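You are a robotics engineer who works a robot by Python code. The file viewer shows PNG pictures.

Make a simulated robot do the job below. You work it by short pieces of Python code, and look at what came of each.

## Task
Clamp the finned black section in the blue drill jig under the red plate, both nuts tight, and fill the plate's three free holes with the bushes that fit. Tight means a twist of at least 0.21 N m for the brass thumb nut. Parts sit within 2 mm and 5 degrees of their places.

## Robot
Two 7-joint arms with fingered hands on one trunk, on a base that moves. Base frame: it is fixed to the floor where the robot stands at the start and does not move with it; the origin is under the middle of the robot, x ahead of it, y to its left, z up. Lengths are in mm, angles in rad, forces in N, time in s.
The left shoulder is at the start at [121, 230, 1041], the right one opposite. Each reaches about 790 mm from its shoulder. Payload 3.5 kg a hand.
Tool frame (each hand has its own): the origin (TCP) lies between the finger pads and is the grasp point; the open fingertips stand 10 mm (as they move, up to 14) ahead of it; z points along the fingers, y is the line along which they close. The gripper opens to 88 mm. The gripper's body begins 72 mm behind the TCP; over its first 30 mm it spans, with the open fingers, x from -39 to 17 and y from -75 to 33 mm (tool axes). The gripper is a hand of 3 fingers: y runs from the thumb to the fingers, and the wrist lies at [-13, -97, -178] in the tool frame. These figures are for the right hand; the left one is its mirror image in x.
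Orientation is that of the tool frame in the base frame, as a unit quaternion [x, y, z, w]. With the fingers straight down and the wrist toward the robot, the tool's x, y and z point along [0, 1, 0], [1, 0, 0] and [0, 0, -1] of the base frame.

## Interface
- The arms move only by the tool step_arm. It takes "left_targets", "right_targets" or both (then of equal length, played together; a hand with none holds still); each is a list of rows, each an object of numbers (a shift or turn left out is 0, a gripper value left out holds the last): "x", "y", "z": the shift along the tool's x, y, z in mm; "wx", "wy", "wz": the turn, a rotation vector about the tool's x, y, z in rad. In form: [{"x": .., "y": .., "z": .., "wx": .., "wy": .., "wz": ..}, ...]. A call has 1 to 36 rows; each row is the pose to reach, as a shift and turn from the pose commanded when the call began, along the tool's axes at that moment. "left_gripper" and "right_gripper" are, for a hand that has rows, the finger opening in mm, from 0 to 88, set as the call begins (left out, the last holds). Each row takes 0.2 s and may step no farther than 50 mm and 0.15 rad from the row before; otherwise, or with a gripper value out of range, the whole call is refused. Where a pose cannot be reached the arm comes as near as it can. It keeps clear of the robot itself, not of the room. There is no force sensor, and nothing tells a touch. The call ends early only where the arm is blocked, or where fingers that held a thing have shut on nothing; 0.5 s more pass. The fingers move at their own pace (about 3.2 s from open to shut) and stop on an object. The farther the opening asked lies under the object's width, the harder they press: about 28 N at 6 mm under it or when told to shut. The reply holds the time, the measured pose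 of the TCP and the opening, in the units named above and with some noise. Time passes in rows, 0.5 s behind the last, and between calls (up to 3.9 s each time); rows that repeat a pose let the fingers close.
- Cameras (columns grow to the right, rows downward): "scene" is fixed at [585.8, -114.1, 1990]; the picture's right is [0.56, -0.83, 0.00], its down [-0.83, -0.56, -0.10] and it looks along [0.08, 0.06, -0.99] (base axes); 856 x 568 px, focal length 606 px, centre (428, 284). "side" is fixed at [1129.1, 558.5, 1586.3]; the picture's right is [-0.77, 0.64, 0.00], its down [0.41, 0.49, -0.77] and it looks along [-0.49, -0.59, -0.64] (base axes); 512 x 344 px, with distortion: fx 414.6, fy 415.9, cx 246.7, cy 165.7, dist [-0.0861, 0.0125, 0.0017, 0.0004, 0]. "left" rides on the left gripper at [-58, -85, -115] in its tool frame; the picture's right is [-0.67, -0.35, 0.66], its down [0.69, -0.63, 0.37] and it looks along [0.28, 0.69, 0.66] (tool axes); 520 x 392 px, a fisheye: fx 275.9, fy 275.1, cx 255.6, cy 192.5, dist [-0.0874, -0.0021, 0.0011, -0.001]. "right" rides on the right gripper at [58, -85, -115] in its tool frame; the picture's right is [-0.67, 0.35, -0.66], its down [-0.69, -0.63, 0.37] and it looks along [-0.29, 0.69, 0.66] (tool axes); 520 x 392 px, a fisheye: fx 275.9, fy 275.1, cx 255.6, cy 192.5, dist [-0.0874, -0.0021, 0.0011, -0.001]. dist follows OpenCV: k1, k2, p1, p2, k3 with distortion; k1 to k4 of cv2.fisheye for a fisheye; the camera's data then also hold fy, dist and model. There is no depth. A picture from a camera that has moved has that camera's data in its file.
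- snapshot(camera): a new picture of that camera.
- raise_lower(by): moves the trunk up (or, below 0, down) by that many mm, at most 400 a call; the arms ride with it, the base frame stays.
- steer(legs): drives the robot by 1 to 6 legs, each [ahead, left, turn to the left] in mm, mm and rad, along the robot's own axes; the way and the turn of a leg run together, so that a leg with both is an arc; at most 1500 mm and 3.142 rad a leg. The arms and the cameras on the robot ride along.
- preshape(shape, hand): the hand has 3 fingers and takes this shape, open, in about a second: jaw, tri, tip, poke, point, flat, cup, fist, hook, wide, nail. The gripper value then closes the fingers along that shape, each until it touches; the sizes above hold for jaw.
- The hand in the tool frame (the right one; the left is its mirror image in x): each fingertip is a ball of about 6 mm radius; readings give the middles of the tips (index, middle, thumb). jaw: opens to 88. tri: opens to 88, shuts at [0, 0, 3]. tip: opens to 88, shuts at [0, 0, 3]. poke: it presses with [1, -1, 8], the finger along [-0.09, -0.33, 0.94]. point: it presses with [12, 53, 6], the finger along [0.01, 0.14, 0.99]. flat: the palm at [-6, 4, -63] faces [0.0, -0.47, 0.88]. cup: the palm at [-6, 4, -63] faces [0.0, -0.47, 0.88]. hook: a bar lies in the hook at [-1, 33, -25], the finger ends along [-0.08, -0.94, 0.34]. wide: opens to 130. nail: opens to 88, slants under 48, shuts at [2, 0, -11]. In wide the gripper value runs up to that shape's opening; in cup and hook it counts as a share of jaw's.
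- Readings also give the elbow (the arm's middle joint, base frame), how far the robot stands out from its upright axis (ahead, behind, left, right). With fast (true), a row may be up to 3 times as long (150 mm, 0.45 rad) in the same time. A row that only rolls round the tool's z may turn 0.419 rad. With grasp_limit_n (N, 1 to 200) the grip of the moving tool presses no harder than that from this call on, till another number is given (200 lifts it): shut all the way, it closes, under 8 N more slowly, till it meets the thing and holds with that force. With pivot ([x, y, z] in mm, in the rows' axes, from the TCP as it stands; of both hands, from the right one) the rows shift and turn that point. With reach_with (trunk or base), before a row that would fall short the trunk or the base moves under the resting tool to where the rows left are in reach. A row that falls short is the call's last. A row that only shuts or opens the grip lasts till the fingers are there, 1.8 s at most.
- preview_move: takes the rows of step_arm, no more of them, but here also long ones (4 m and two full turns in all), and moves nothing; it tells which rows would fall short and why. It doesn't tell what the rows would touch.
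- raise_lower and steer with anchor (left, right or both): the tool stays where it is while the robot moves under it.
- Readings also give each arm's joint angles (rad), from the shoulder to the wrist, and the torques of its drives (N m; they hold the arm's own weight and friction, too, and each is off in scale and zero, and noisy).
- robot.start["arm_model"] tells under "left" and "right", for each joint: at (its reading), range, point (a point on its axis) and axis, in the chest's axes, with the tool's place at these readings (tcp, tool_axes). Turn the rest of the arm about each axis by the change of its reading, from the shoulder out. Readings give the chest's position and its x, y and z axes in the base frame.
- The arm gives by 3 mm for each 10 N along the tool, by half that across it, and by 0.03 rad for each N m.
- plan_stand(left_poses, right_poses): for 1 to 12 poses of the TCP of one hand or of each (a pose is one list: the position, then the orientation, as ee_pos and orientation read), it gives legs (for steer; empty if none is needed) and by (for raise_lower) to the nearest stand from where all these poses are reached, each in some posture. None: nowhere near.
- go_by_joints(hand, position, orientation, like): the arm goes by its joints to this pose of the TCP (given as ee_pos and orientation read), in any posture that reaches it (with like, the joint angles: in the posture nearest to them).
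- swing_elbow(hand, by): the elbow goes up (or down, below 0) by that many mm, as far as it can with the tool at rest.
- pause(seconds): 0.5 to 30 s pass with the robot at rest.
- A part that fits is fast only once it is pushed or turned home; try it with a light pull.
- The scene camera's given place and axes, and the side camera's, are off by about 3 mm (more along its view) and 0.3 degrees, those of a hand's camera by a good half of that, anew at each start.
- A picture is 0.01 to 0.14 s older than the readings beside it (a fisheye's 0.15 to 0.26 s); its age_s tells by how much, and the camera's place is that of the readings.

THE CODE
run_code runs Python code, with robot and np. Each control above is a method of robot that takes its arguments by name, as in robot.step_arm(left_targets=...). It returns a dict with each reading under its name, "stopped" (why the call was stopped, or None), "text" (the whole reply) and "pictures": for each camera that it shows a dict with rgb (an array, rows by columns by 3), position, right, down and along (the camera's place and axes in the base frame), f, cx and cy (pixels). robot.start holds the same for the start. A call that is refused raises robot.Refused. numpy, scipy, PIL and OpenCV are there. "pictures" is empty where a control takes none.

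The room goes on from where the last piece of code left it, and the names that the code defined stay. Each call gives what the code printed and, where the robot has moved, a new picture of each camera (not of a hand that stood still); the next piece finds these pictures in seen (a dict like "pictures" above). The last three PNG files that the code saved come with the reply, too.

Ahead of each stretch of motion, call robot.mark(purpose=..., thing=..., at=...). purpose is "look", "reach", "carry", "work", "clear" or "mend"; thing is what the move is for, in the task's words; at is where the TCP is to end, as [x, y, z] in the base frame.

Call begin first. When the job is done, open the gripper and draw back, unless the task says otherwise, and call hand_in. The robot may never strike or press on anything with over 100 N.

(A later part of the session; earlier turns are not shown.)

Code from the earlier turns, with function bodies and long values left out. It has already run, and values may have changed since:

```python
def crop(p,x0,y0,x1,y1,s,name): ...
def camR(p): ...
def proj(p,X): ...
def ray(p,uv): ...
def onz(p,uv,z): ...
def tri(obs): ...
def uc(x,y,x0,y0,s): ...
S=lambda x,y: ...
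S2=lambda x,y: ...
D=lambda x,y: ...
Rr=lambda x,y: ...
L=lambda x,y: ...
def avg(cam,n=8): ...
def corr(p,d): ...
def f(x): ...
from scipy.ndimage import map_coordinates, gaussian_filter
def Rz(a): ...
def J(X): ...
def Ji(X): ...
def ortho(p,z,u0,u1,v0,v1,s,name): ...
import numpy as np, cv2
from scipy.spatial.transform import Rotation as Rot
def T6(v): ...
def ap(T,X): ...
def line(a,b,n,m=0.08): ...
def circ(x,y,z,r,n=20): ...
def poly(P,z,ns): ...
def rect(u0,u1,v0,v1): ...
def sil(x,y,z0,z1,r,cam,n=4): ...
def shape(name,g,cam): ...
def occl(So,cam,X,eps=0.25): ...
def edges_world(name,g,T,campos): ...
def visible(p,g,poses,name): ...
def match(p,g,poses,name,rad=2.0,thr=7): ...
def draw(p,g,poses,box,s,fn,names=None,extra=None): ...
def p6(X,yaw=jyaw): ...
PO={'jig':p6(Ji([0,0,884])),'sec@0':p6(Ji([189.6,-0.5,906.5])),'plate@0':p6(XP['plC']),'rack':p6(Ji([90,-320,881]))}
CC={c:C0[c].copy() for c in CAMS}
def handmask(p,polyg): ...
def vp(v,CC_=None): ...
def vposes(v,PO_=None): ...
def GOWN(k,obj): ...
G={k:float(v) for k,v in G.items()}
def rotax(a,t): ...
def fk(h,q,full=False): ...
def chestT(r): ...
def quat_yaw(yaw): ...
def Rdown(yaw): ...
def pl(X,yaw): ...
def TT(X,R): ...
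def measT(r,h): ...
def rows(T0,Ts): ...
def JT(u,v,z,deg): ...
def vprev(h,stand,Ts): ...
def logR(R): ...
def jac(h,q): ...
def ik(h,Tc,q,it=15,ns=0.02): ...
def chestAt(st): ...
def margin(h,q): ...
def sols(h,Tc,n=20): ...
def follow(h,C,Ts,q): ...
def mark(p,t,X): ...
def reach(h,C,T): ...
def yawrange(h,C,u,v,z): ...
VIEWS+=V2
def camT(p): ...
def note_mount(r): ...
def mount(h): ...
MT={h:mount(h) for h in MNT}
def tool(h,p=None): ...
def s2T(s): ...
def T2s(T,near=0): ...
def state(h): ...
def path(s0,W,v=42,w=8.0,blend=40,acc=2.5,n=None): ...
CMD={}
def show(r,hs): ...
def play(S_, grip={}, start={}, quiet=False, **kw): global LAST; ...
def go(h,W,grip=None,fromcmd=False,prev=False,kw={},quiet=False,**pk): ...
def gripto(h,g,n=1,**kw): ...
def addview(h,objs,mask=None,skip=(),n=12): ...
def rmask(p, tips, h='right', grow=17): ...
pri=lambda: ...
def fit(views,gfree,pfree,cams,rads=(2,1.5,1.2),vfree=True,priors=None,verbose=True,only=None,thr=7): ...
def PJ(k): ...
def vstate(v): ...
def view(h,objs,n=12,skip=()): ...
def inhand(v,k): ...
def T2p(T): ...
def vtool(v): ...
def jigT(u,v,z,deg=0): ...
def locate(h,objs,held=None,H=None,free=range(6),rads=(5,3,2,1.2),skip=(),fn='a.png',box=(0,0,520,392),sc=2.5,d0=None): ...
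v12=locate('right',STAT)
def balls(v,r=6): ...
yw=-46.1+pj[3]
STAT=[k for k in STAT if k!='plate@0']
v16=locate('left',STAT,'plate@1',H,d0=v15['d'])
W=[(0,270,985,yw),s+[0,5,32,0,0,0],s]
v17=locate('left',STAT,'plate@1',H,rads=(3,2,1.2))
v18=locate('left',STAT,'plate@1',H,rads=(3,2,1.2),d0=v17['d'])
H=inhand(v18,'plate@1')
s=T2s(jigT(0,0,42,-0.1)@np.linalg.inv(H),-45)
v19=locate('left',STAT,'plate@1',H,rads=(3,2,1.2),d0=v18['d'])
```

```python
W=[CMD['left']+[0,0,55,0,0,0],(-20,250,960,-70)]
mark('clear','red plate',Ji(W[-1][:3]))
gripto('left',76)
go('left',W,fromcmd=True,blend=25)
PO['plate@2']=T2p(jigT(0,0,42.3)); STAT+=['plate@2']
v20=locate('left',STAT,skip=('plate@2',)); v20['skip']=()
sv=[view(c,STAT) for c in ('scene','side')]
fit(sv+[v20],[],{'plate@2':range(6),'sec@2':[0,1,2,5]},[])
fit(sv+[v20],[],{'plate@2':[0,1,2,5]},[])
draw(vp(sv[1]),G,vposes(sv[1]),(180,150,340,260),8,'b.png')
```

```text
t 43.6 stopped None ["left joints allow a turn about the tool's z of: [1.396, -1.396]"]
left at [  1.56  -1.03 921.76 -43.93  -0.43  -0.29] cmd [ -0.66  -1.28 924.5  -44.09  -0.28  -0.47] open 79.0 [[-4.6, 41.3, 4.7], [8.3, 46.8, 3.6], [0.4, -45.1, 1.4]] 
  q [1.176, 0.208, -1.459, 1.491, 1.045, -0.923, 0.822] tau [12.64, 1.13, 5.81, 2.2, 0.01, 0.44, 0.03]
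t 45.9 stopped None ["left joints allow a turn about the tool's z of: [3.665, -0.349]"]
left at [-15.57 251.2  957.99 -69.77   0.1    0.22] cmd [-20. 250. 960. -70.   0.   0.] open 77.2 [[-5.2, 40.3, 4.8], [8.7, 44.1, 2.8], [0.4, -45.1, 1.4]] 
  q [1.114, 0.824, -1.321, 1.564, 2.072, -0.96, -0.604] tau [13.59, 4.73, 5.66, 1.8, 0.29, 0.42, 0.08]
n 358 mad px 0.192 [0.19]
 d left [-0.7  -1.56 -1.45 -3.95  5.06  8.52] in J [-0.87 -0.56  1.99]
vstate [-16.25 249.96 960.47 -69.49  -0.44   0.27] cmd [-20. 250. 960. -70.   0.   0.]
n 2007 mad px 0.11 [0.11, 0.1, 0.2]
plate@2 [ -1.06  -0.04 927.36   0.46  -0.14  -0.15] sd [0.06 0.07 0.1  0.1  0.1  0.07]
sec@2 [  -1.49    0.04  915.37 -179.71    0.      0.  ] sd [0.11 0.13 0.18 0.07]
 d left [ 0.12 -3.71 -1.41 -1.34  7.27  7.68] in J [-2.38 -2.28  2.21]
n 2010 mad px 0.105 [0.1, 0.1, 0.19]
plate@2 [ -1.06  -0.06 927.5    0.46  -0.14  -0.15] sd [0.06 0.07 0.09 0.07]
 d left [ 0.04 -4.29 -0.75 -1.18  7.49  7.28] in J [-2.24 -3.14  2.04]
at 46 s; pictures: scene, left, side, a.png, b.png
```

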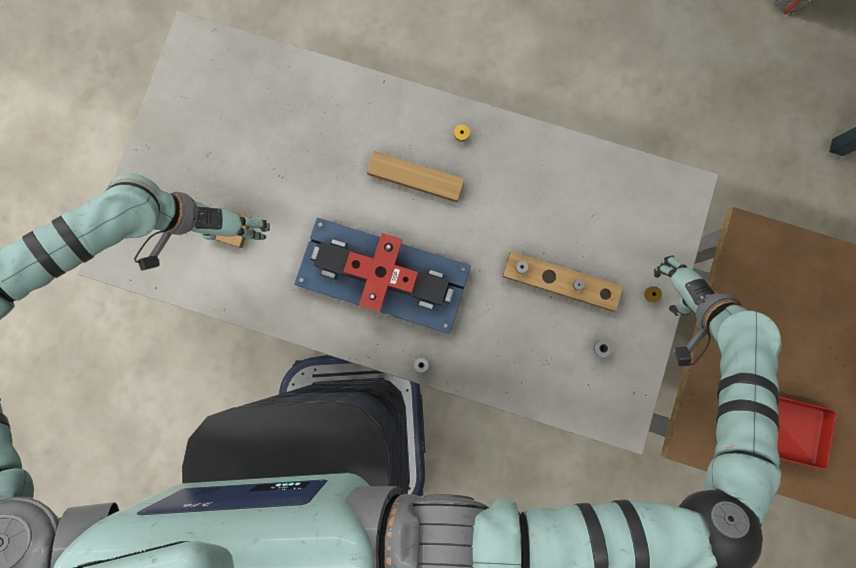

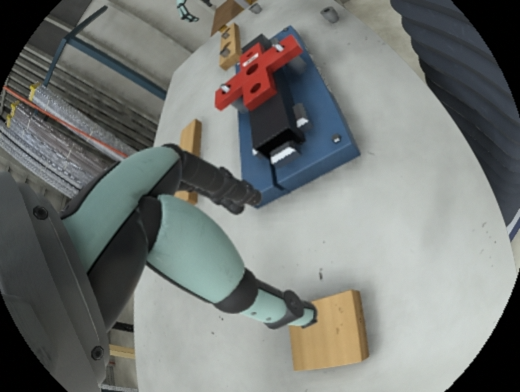

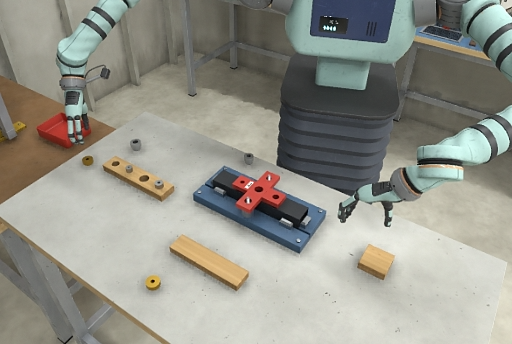

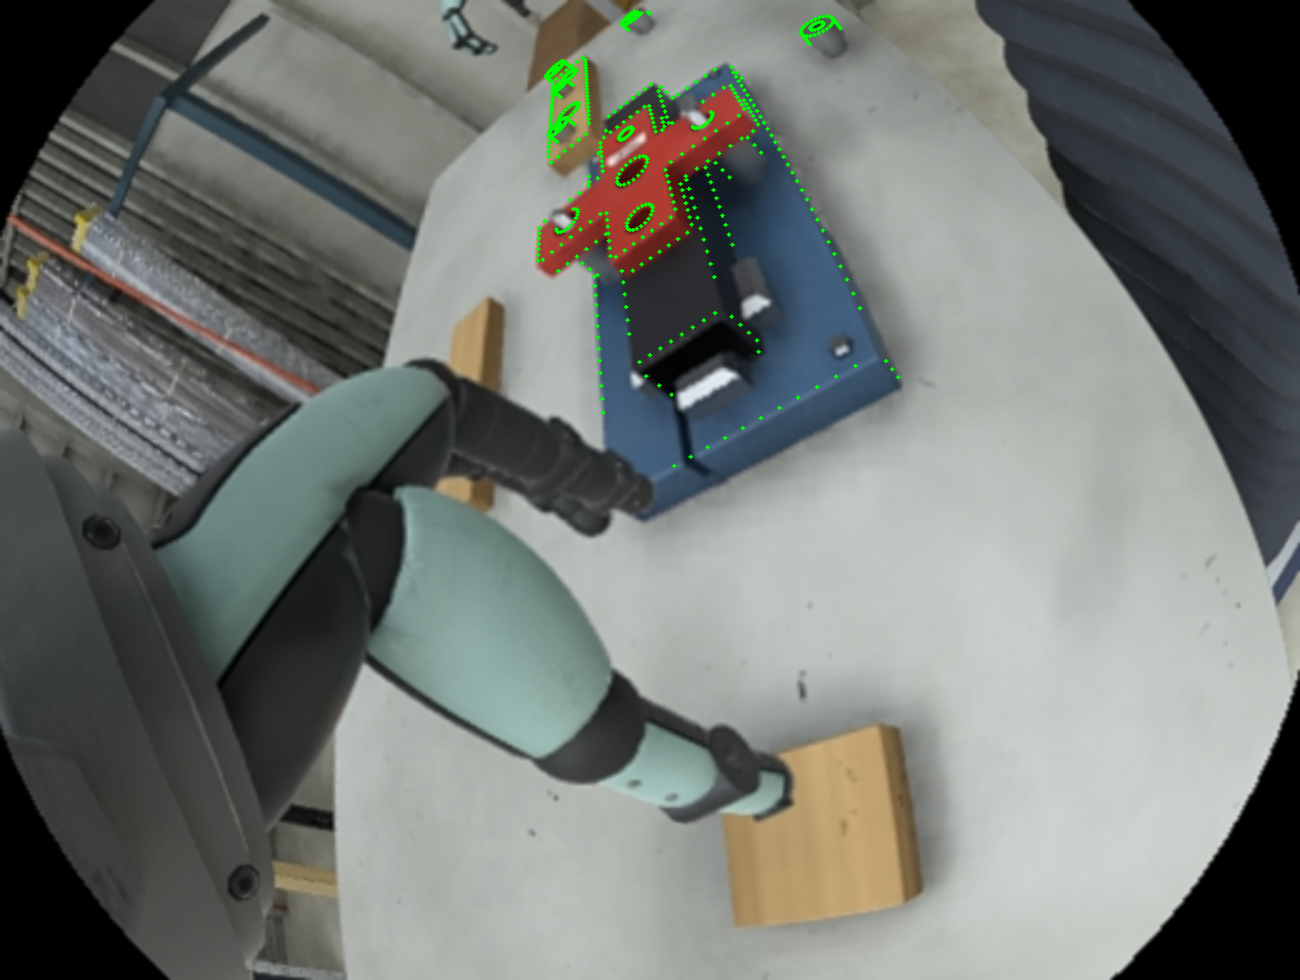

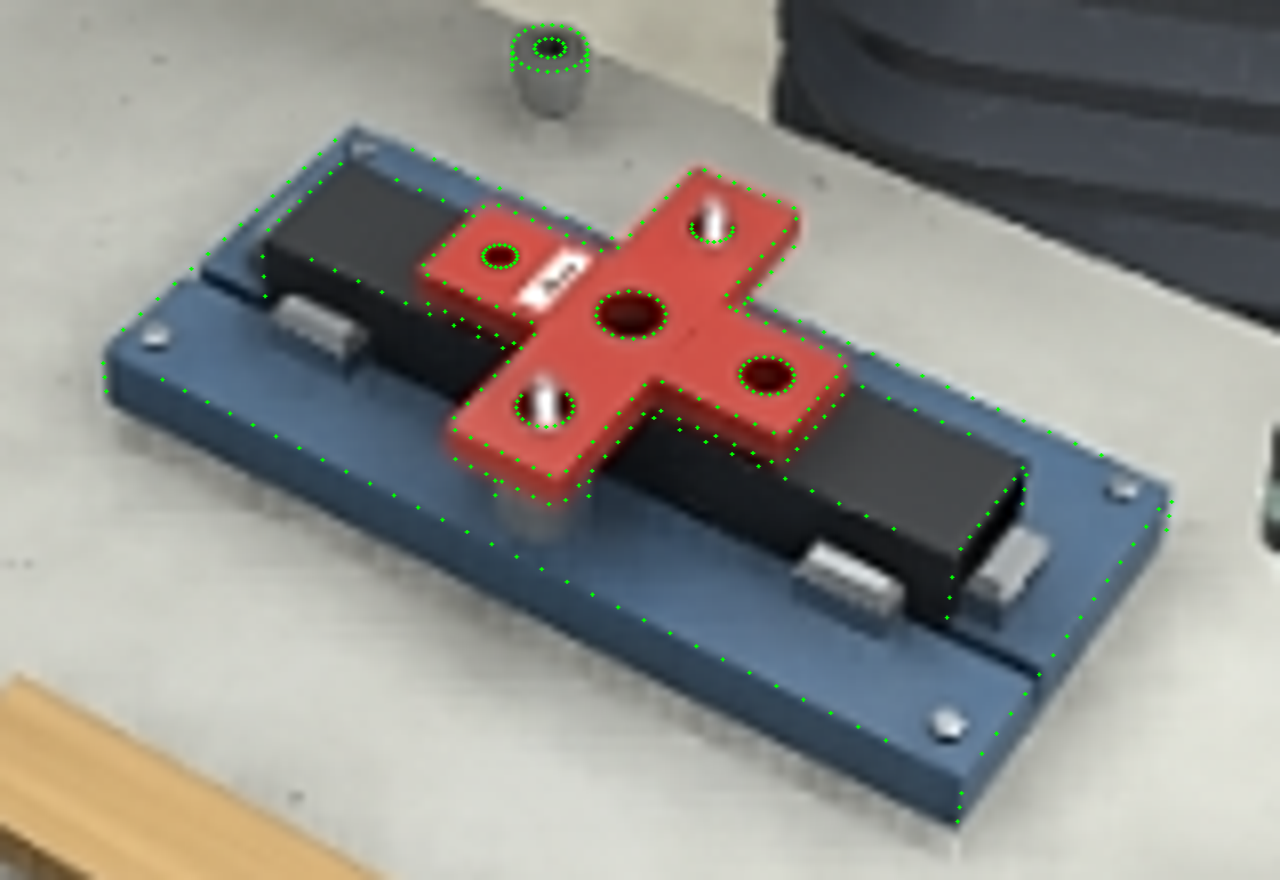

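```python
def grasp_state(k,yaw,depth,off=(-1.2,0)):
    pj=PJ(k); ey=np.array([np.cos(np.radians(yaw)),np.sin(np.radians(yaw))]); ex=np.array([-ey[1],ey[0]])
    return np.r_[pj[:2]-off[0]*ex-off[1]*ey,pj[2]-depth,yaw,0,0]
v=locate('right',STAT,fn=None); CMD['right']=vstate(v)
gs=grasp_state('nut2@0',35,2.3); print(gs)
st=J(jigT(-46,0,0)[:3,3])
go('right',[gs+[0,0,40,0,0,0],gs,gs+[0,0,100,0,0,0],(st[0],st[1]-10,985,230),(*st[:2],950,230),(*st[:2],945,-20)],fromcmd=True,prev=True)
mark('reach','brass thumb nut',Ji(gs[:3]))
go('right',[gs+[0,0,40,0,0,0],gs+[0,0,1,0,0,0]],fromcmd=True,v=30,grip=46)
v21=locate('right',STAT,fn=None); print(inhand(v21,'nut2@0')[:3,3])
draw(vp(v21),G,vposes(v21),(150,150,330,330),6,'a.png',extra=balls(v21))
```

```text
n 340 mad px 0.105 [0.11]
 d right [-0.85 -0.36  0.39  1.33 -1.7  -2.66] in J [-0.25  0.69 -0.68]
vstate [ 111.9  -478.06  962.18   34.89    0.06    0.22] cmd [ 112. -478.  965.   35.    0.    0.]
[ 115.13 -485.86  875.07   35.      0.      0.  ]
61 every row is in reach
right fingertips at the last pose, as now bent (base frame): [[632.0, 19.0, 941.0], [631.0, 5.0, 942.0], [569.0, 18.0, 942.0]]
t 47.4 stopped None ["right joints allow a turn about the tool's z of: [0.524, -0.524]"]
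right at [ 112.96 -485.48  879.46   35.04   -0.23   -0.29] cmd [ 115.13 -485.86  876.07   35.      0.      0.  ] open 44.8 [[5.1, 29.4, 4.3], [-8.8, 28.0, 3.3], [-0.4, -29.4, 2.6]] 
  q [-0.157, 1.274, -0.208, 1.04, 2.426, -0.857, -1.023] tau [2.64, 14.46, 4.56, 0.06, 0.17, 0.25, 0.09]
n 192 mad px 0.202 [0.2]
 d right [-1.44 -0.34  1.71 -1.51 -0.33 -2.74] in J [ 0.33  1.09 -1.95]
vstate [ 113.34 -484.15  877.55   34.98   -0.06   -0.31] cmd [ 115.13 -485.86  876.07   35.      0.      0.  ]
[-3.63  0.49  0.2 ]
at 47 s; pictures: scene, right, side, a.png
```

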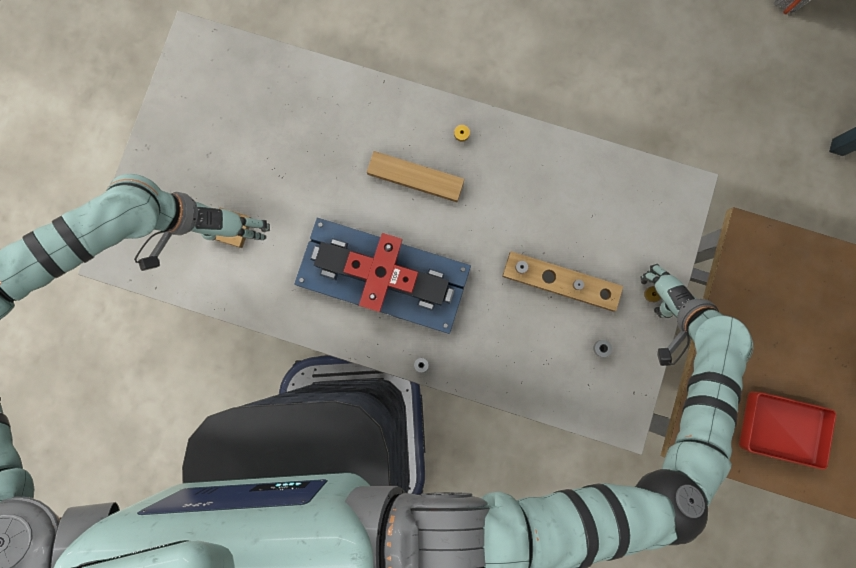

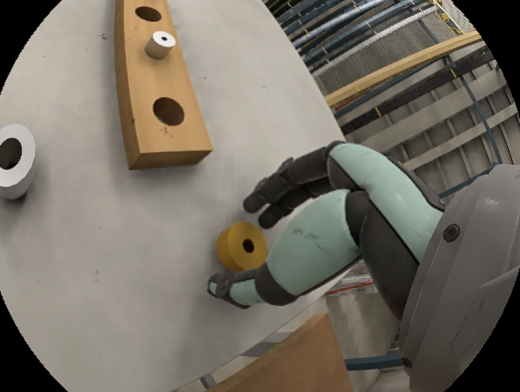

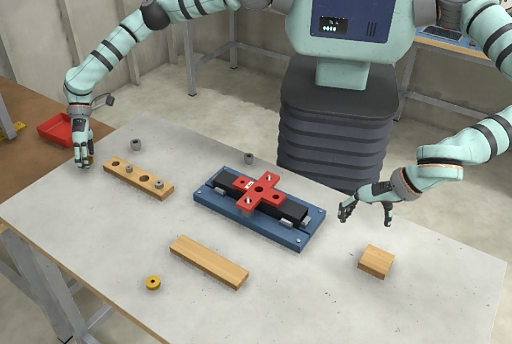

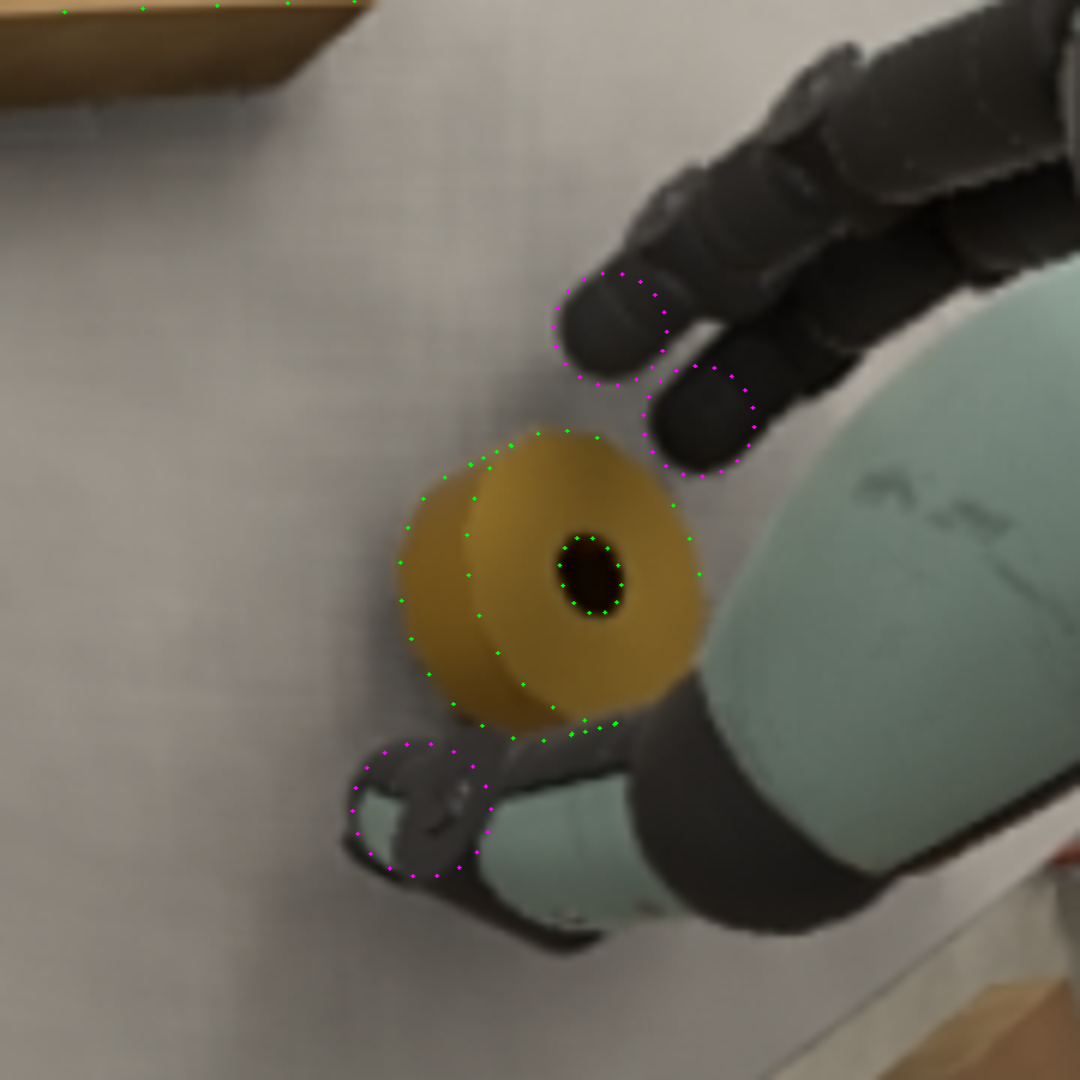

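```python
CMD['right']=vstate(v21)
play({'right':[gs]*5},{'right':0},{'right':CMD['right']})
STAT=[k for k in STAT if k!='nut2@0']
H=TT([-1.2,0,-2.3],np.diag([1,-1,-1.]))
v22=locate('right',STAT,'nut2@1',H,free=range(5),rads=(3,2,1.2),fn=None,d0=v21['d']); print(inhand(v22,'nut2@1')[:3,2:].T)
draw(vp(v22),G,vposes(v22),(150,150,330,330),6,'a.png',extra=balls(v22))
```

```text
t 49.5 stopped None ["right joints allow a turn about the tool's z of: [0.524, -0.524]"]
right at [ 115.12 -486.94  875.75   35.11   -0.21    0.17] cmd [ 115.13 -485.86  875.07   35.      0.      0.  ] open 17.3 [[6.3, 15.4, 4.3], [-9.8, 13.9, 3.1], [-1.1, -18.1, 2.8]] 
  q [-0.127, 1.264, -0.22, 1.005, 2.423, -0.88, -1.021] tau [3.29, 13.7, 4.39, -0.33, 0.19, 0.09, 0.06]
n 165 mad px 0.195 [0.2]
nut2@1 [ 112.69 -486.81  880.08  125.06   -2.74   -0.03] sd [0.53 0.22 0.79 0.84 1.02]
 d right [-0.08 -0.44  0.64  0.56 -1.93 -1.7 ] in J [ 0.47  0.54 -0.31]
vstate [ 115.74 -486.55  875.57   34.98   -0.18    0.09] cmd [ 115.13 -485.86  875.07   35.      0.      0.  ]
[[ 0.04  0.02 -1.  ]
 [ 1.53 -2.65 -4.5 ]]
at 50 s; pictures: scene, right, side, a.png
```

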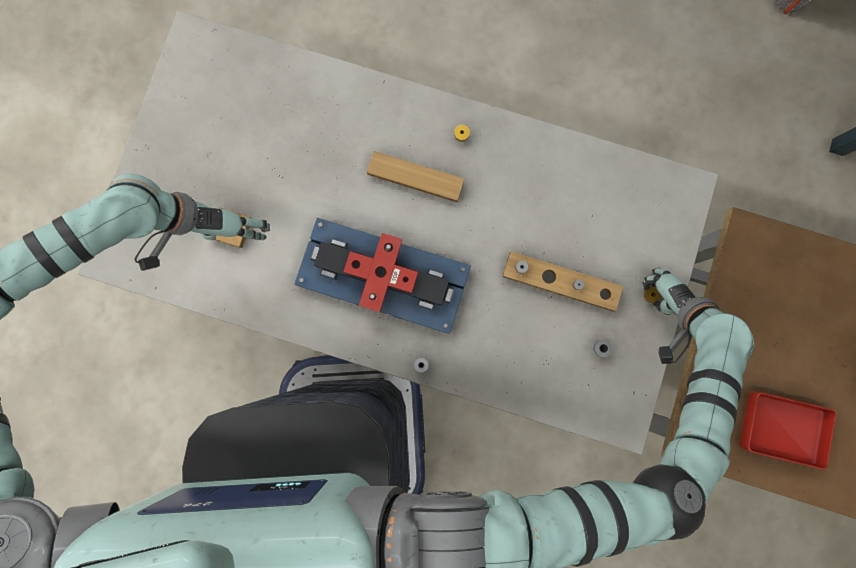

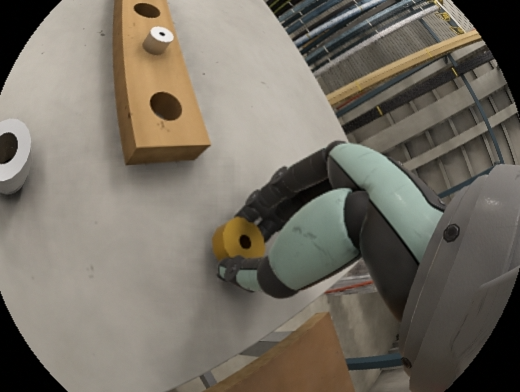

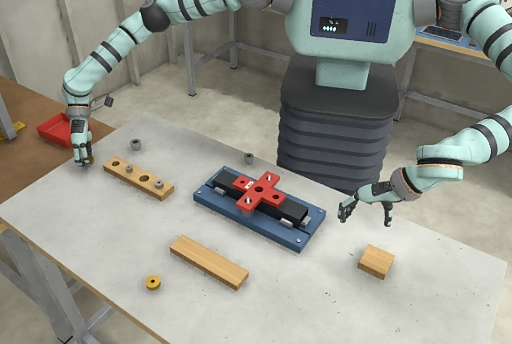

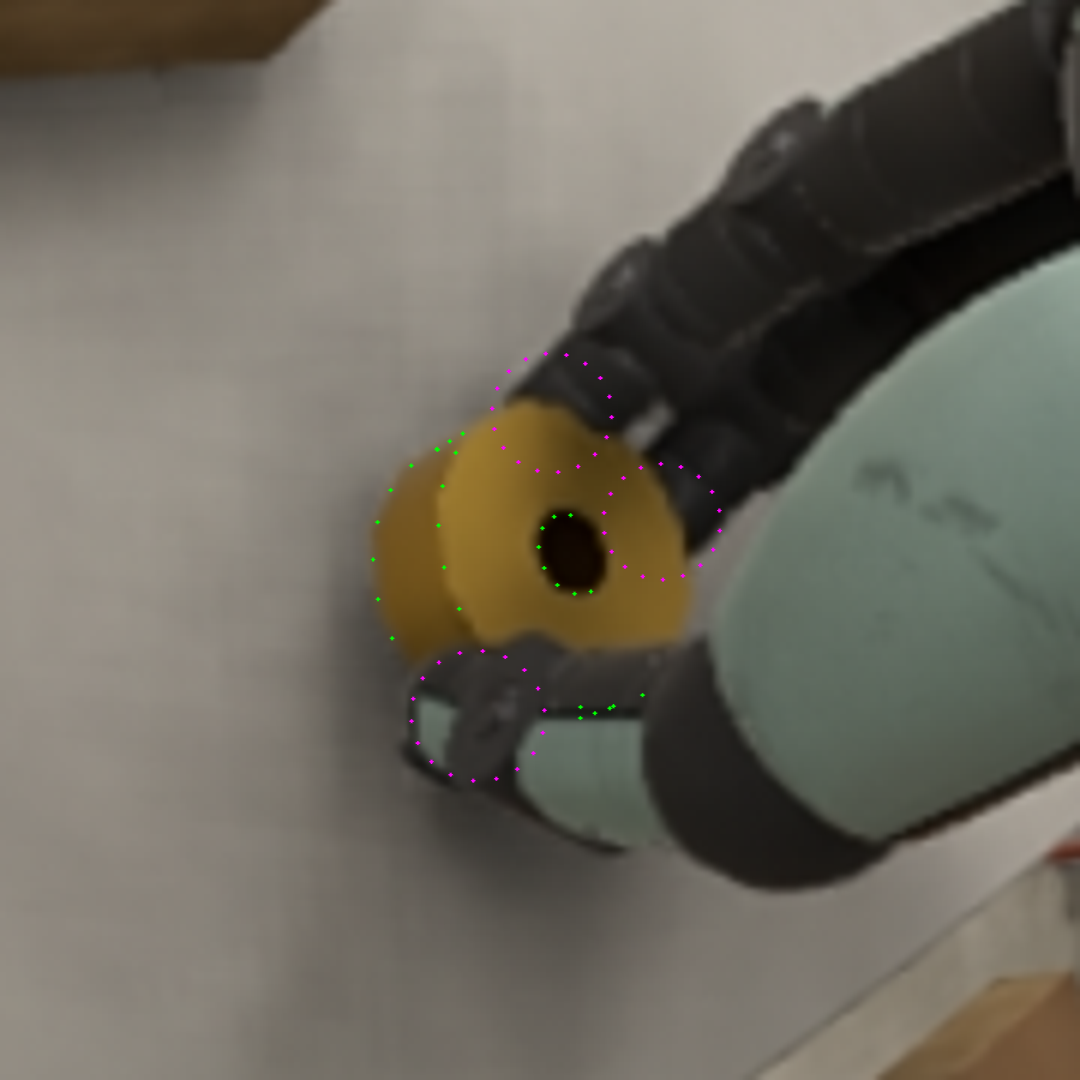

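```python
_vis=visible
def visible(p,g,poses,name):
    if p.get('tmask') is not None and name in p.get('held',()):
        q=dict(p); q['mask']=p['tmask']; return _vis(q,g,{name:poses[name]},name)
    return _vis(p,g,poses,name)
def thumbmask(v):
    p=v['p']; m=np.zeros(p['rgb'].shape[:2],np.uint8)
    t=proj(corr(p,CC['right']),ap(camT(p)@MT['right'],v['tips']))[2]
    cv2.circle(m,tuple(int(round(x)) for x in t),14,1,-1)
    cv2.fillPoly(m,[np.array([t+[2,-15],t+[10,-17],t+[16,-14],(258,min(t[1]-14,257)),(266,245),(285,216),(325,186),(520,150),(520,392),(400,392),(350,285),(285,312),t+[0,14]]).round().astype(np.int32)],1)
    return m>0
def sethold(v,name): v['p']['tmask']=thumbmask(v); v['p']['held']=(name,)
sethold(v21,'nut2'); sethold(v22,'nut2')
fit([VIEWS[0],VIEWS[1],v12,v21],['nr','nh','ni'],{'nut2@0':[0,1,2]},[],rads=(2,1.5,1.2),only=['nut2@0','rack','bushD@0','bushC@0'])
print(inhand(v21,'nut2@0')[:3,2:].T)
PO['nut2@1']=PO['nut2@0'].copy()
fit([v22],[],{'nut2@1':range(5)},[],rads=(3,2,1.5,1.2),thr=4); print(inhand(v22,'nut2@1')[:3,2:].T)
draw(vp(v22),G,vposes(v22),(195,200,285,290),12,'a.png')
draw(vp(v21),G,vposes(v21),(195,200,285,290),12,'b.png')
crop(v12['p'],195,0,235,30,20,'c.png')
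```

```text
n 881 mad px 0.1 [0.1, 0.1, 0.1, 0.19]
{'nr': 14.56, 'nh': 11.24, 'ni': 4.05}
nut2@0 [ 115.83 -486.96  877.55   -0.02    0.      0.  ] sd [0.12 0.08 0.19]
 d right [-0.83  0.28  0.78 -0.06  0.16  3.93] in J [-0.03  0.16 -1.16]
 d right [-1.42 -0.37  1.67 -1.45 -0.57 -2.28] in J [ 0.32  1.1  -1.9 ]
[[-0.    0.   -1.  ]
 [-3.71  0.42  0.09]]
n 173 mad px 0.193 [0.19]
nut2@1 [ 114.32 -486.5   878.29   -0.02   -2.83   -0.38] sd [0.59 0.27 0.78 0.96 0.6 ]
 d right [-0.08 -0.45  0.65  0.55 -1.87 -1.73] in J [ 0.47  0.55 -0.31]
[[ 0.04  0.02 -1.  ]
 [ 0.84 -1.15 -2.73]]
at 50 s; pictures: a.png, b.png, c.png
```

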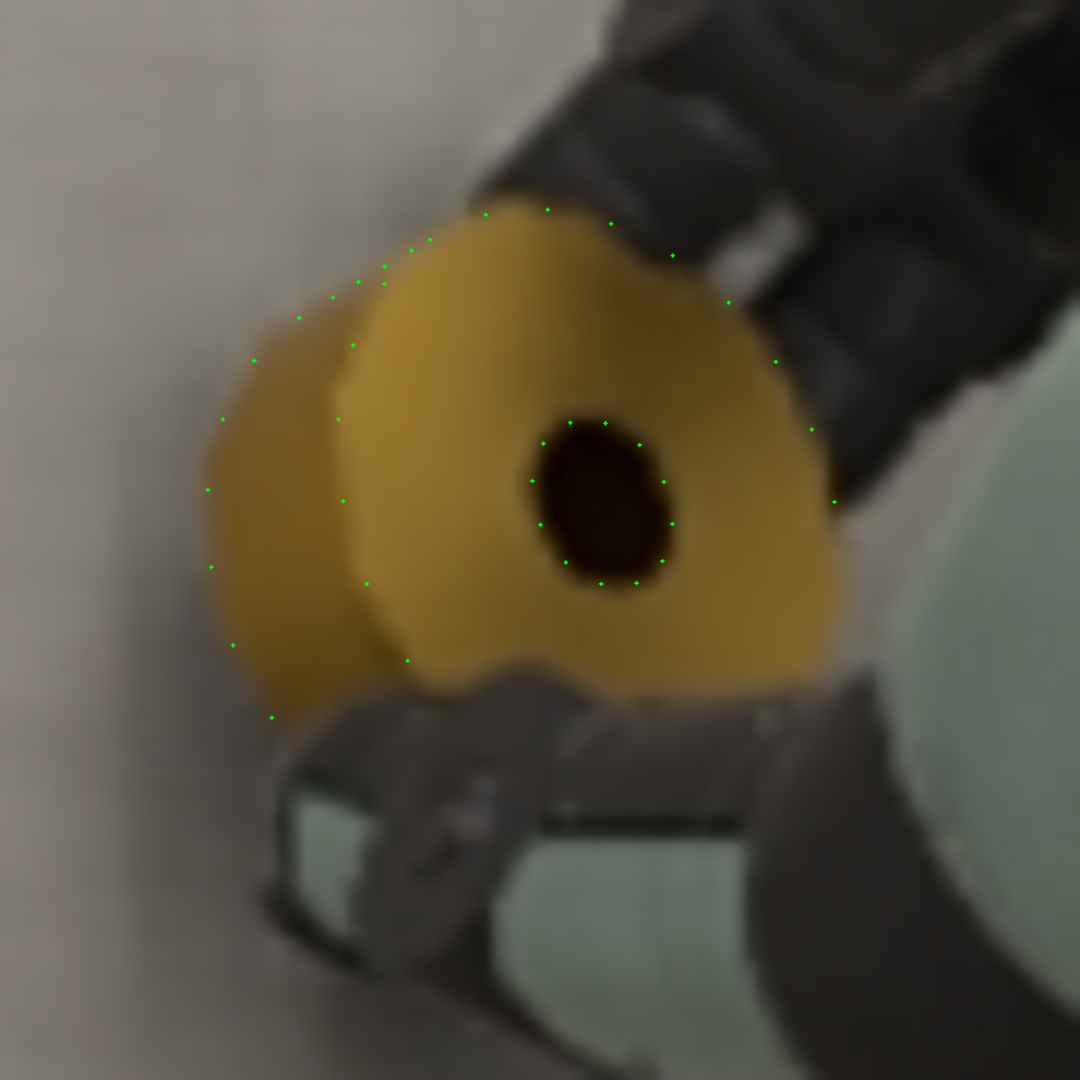

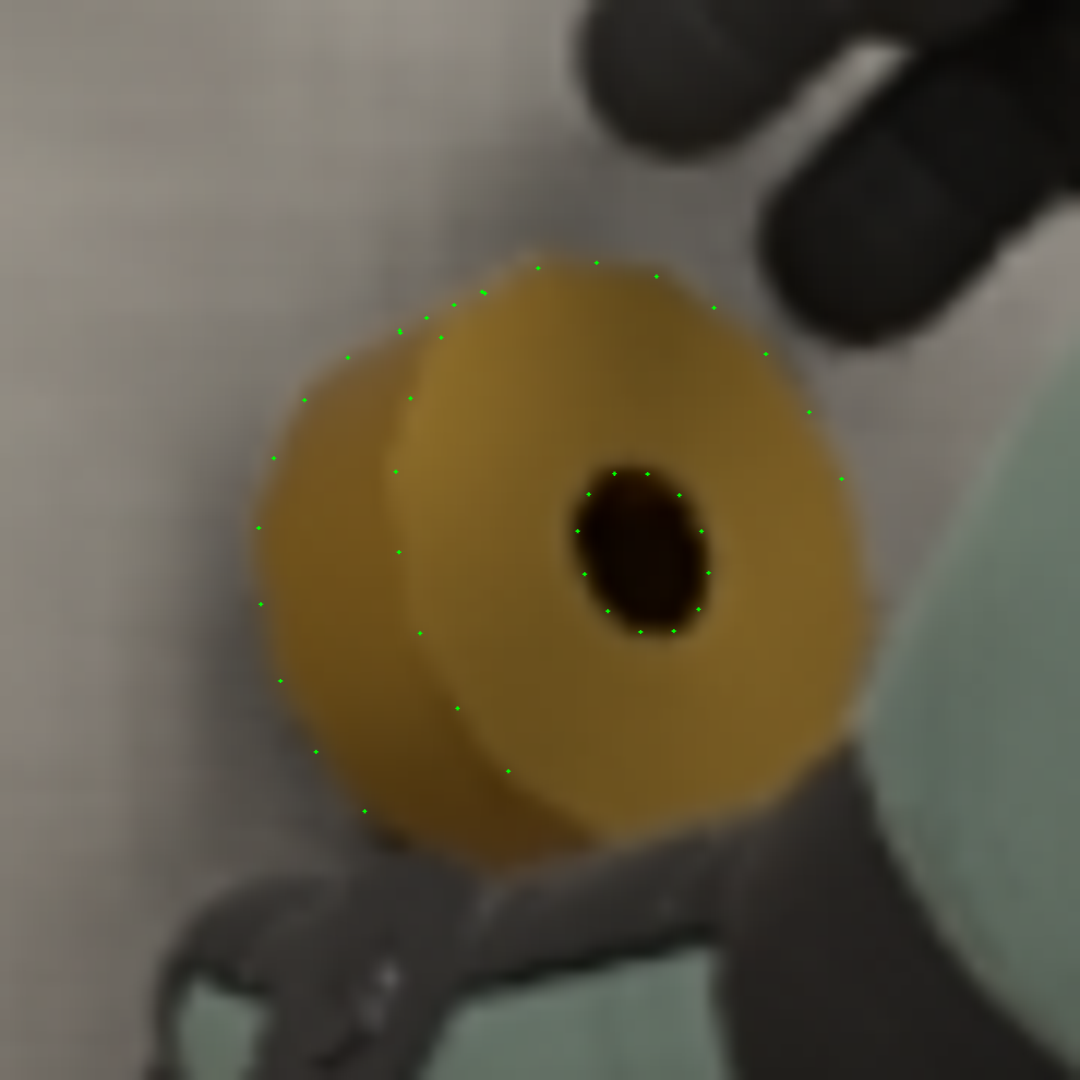

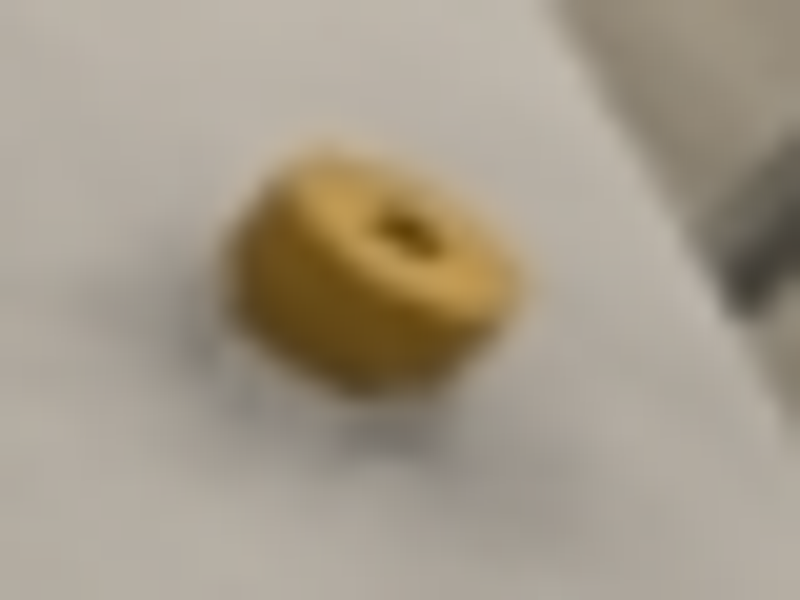

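```python
def place_state(H,top,yaw,tilt=1.0):
    # tool state that puts the held round part's top centre at 'top' (J frame) with its axis upright
    R=s2T([0,0,0,yaw])[:3,:3]; a=R@H[:3,2]; ax=np.cross(a,[0,0,1]); n=np.linalg.norm(ax)
    R=Rot.from_rotvec(ax/max(n,1e-9)*np.arcsin(n)*tilt).as_matrix()@R
    return T2s(TT(Ji(top)-R@H[:3,3],R),yaw)
H=inhand(v22,'nut2@1'); zj=PJ('jig')[2]
STUD={'N':J(jigT(-46,0,0)[:3,3]),'F':J(jigT(46,0,0)[:3,3])}
s=place_state(H,STUD['N']+[0,0,76],225); print(s)
W=[gs+[0,0,45,0,0,0],(100,-440,985,48),s+[0,-8,30,0,0,0],s]
mark('carry','brass thumb nut',Ji(STUD['N']+[0,0,62]))
print(len(path(CMD['right'],W,w=8.3,blend=30)))
go('right',W,fromcmd=True,w=8.3,blend=30)
def lochold(k,H,d0=None,free=range(5),skip=(),box=(150,150,330,330),sc=6,others=()):
    v=view('right',STAT+[k],skip=skip); sethold(v,k.split('@')[0])
    if d0 is not None: v['d']=np.array(d0,float)
    PO[k]=T2p(vtool(v)@H)
    fit([v],[],{},[],rads=(5,3,2,1.5),only=STAT,verbose=False)
    PO[k]=T2p(vtool(v)@H)
    fit([v],[],{k:free},[],rads=(3,2),vfree=False,only=[k],thr=4,verbose=False)
    fit([v]+list(others),[],{k:free},[],rads=(1.5,1.2),thr=4)
    print('vstate',vstate(v),'cmd',CMD['right'],'inhand',inhand(v,k)[:3,3],np.degrees(inhand(v,k)[:2,2]))
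    draw(vp(v),G,vposes(v),box,sc,'a.png'); return v
v23=lochold('nut2@1',H); print(STUD)
```

```text
[-48.77  -0.88 958.43 225.    -2.53  -0.93]
27
t 56.2 stopped None ["right joints allow a turn about the tool's z of: [4.538, -2.094]"]
right at [-47.86  -2.1  957.75 224.76  -2.56  -0.71] cmd [-48.77  -0.88 958.43 225.    -2.53  -0.93] open 16.0 [[4.9, 16.0, 4.7], [-8.2, 12.5, 3.0], [0.8, -17.1, 2.5]] 
  q [1.134, 0.641, -1.356, 1.677, 2.576, -2.334, -1.388] tau [11.67, 3.97, 5.53, 0.78, 0.16, 0.05, 0.03]
n 406 mad px 0.198 [0.2]
nut2@1 [ -46.96   -2.8   959.46 -170.27    8.6     2.58] sd [1.04 0.72 1.45 1.66 1.31]
 d right [ 0.48  0.59  0.7  -1.75 -1.53 -0.88] in J [-0.85  0.45 -0.39]
vstate [-48.89  -1.87 957.56 224.75  -2.67  -0.62] cmd [-48.77  -0.88 958.43 225.    -2.53  -0.93] inhand [ 2.1  -0.67 -1.83] [10.18  5.62]
{'N': array([-47.41,  -0.53, 885.17]), 'F': array([ 44.59,  -0.6 , 885.17])}
at 56 s; pictures: scene, right, side, a.png
```

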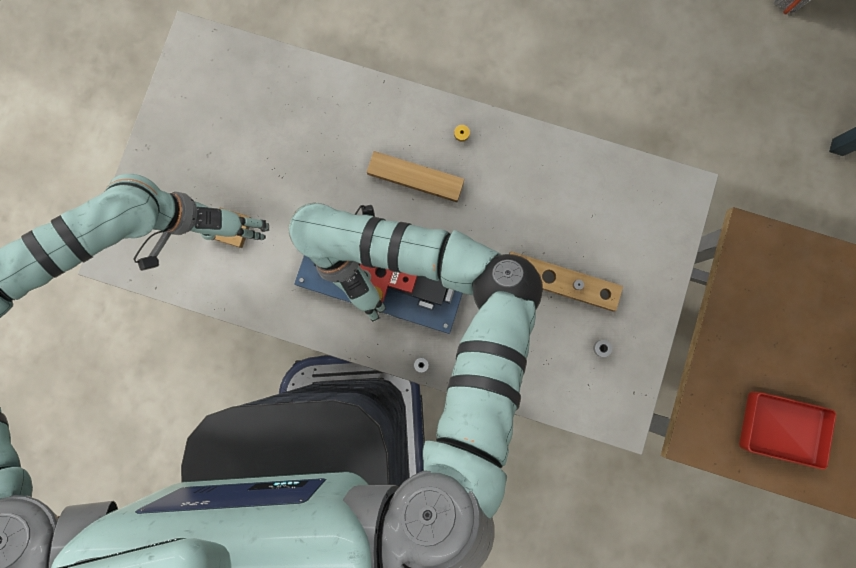

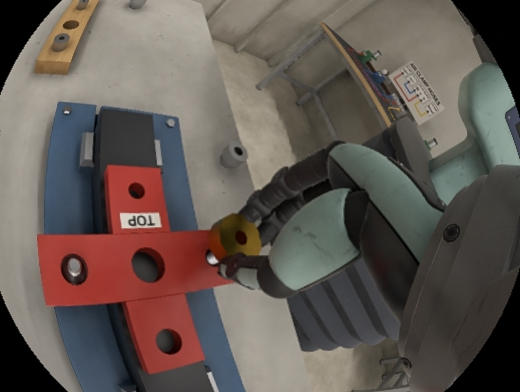

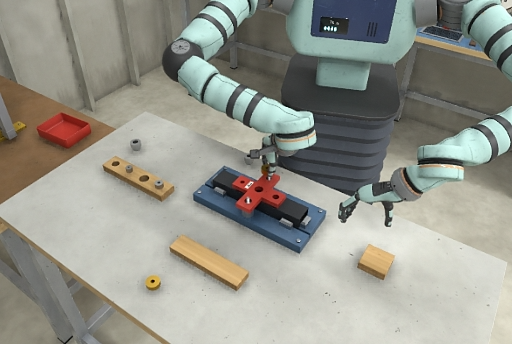

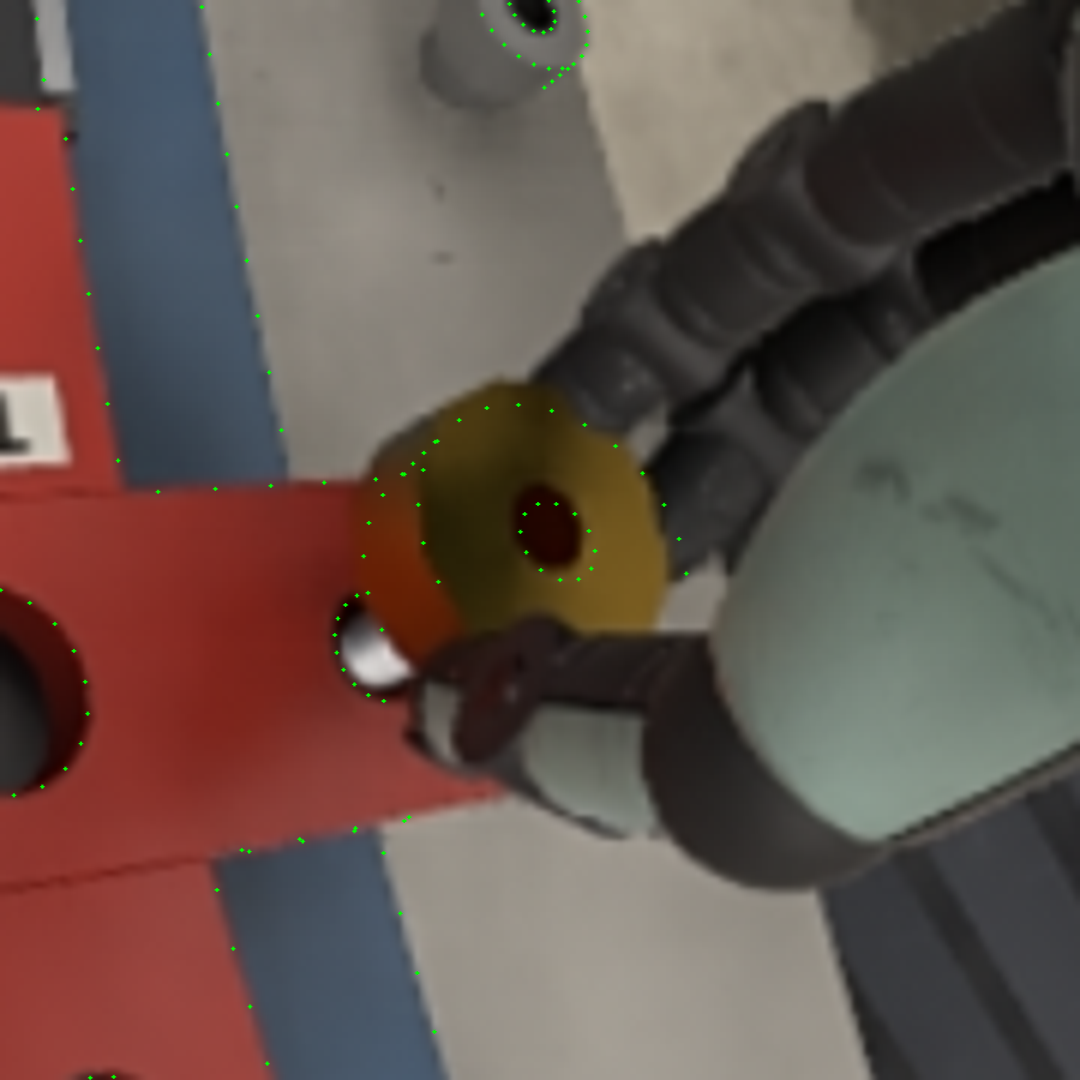

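```python
def holecentre(v,uv0,r=9):
    im=v['p']['img']; x0,y0=[int(round(a)) for a in uv0]; g_=gaussian_filter(im[...,1],2.5)-0.8*gaussian_filter(im[...,1],6)
    sub=g_[y0-r:y0+r+1,x0-r:x0+r+1]; j=np.unravel_index(sub.argmin(),sub.shape); return np.array([x0-r+j[1],y0-r+j[0]],float)
def leftview(k):
    v=view('left',STAT+[k],n=16); v['d']=DL.copy(); fit([v],[],{},[],rads=(3,2,1.2),only=['jig','sec@2','plate@2'],verbose=False)
    v['skip']=tuple(x for x in STAT if x not in('jig','sec@2','plate@2')); return v
DL=v20['d'].copy()
PO['nut2@1']=T2p(vtool(v23)@H); p=vp(v23); uv=holecentre(v23,proj(p,PO['nut2@1'][:3])[0]); print(uv)
PO['nut2@1'][:3]=onz(p,uv,PO['nut2@1'][2])
fit([v23],[],{'nut2@1':range(5)},[],rads=(2,1.5,1.2),thr=4); print(inhand(v23,'nut2@1')[:3,2:].T)
vl=leftview('nut2@1'); vs=view('side',STAT+['nut2@1'])
draw(vp(v23),G,vposes(v23),(195,195,285,285),12,'a.png')
draw(vp(vl),G,vposes(vl),(235,0,315,70),14,'b.png')
draw(vp(vs),G,vposes(vs),(240,145,300,205),16,'c.png')
```

```text
[242. 239.]
n 427 mad px 0.196 [0.2]
nut2@1 [ -45.61   -4.04  960.2  -170.26   -0.06   -1.88] sd [0.56 0.41 0.81 1.03 0.61]
 d right [ 0.48  0.59  0.69 -1.76 -1.54 -0.86] in J [-0.84  0.45 -0.39]
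[[ 0.02  0.05 -1.  ]
 [ 3.95 -0.73 -2.49]]
at 56 s; pictures: a.png, b.png, c.png
```

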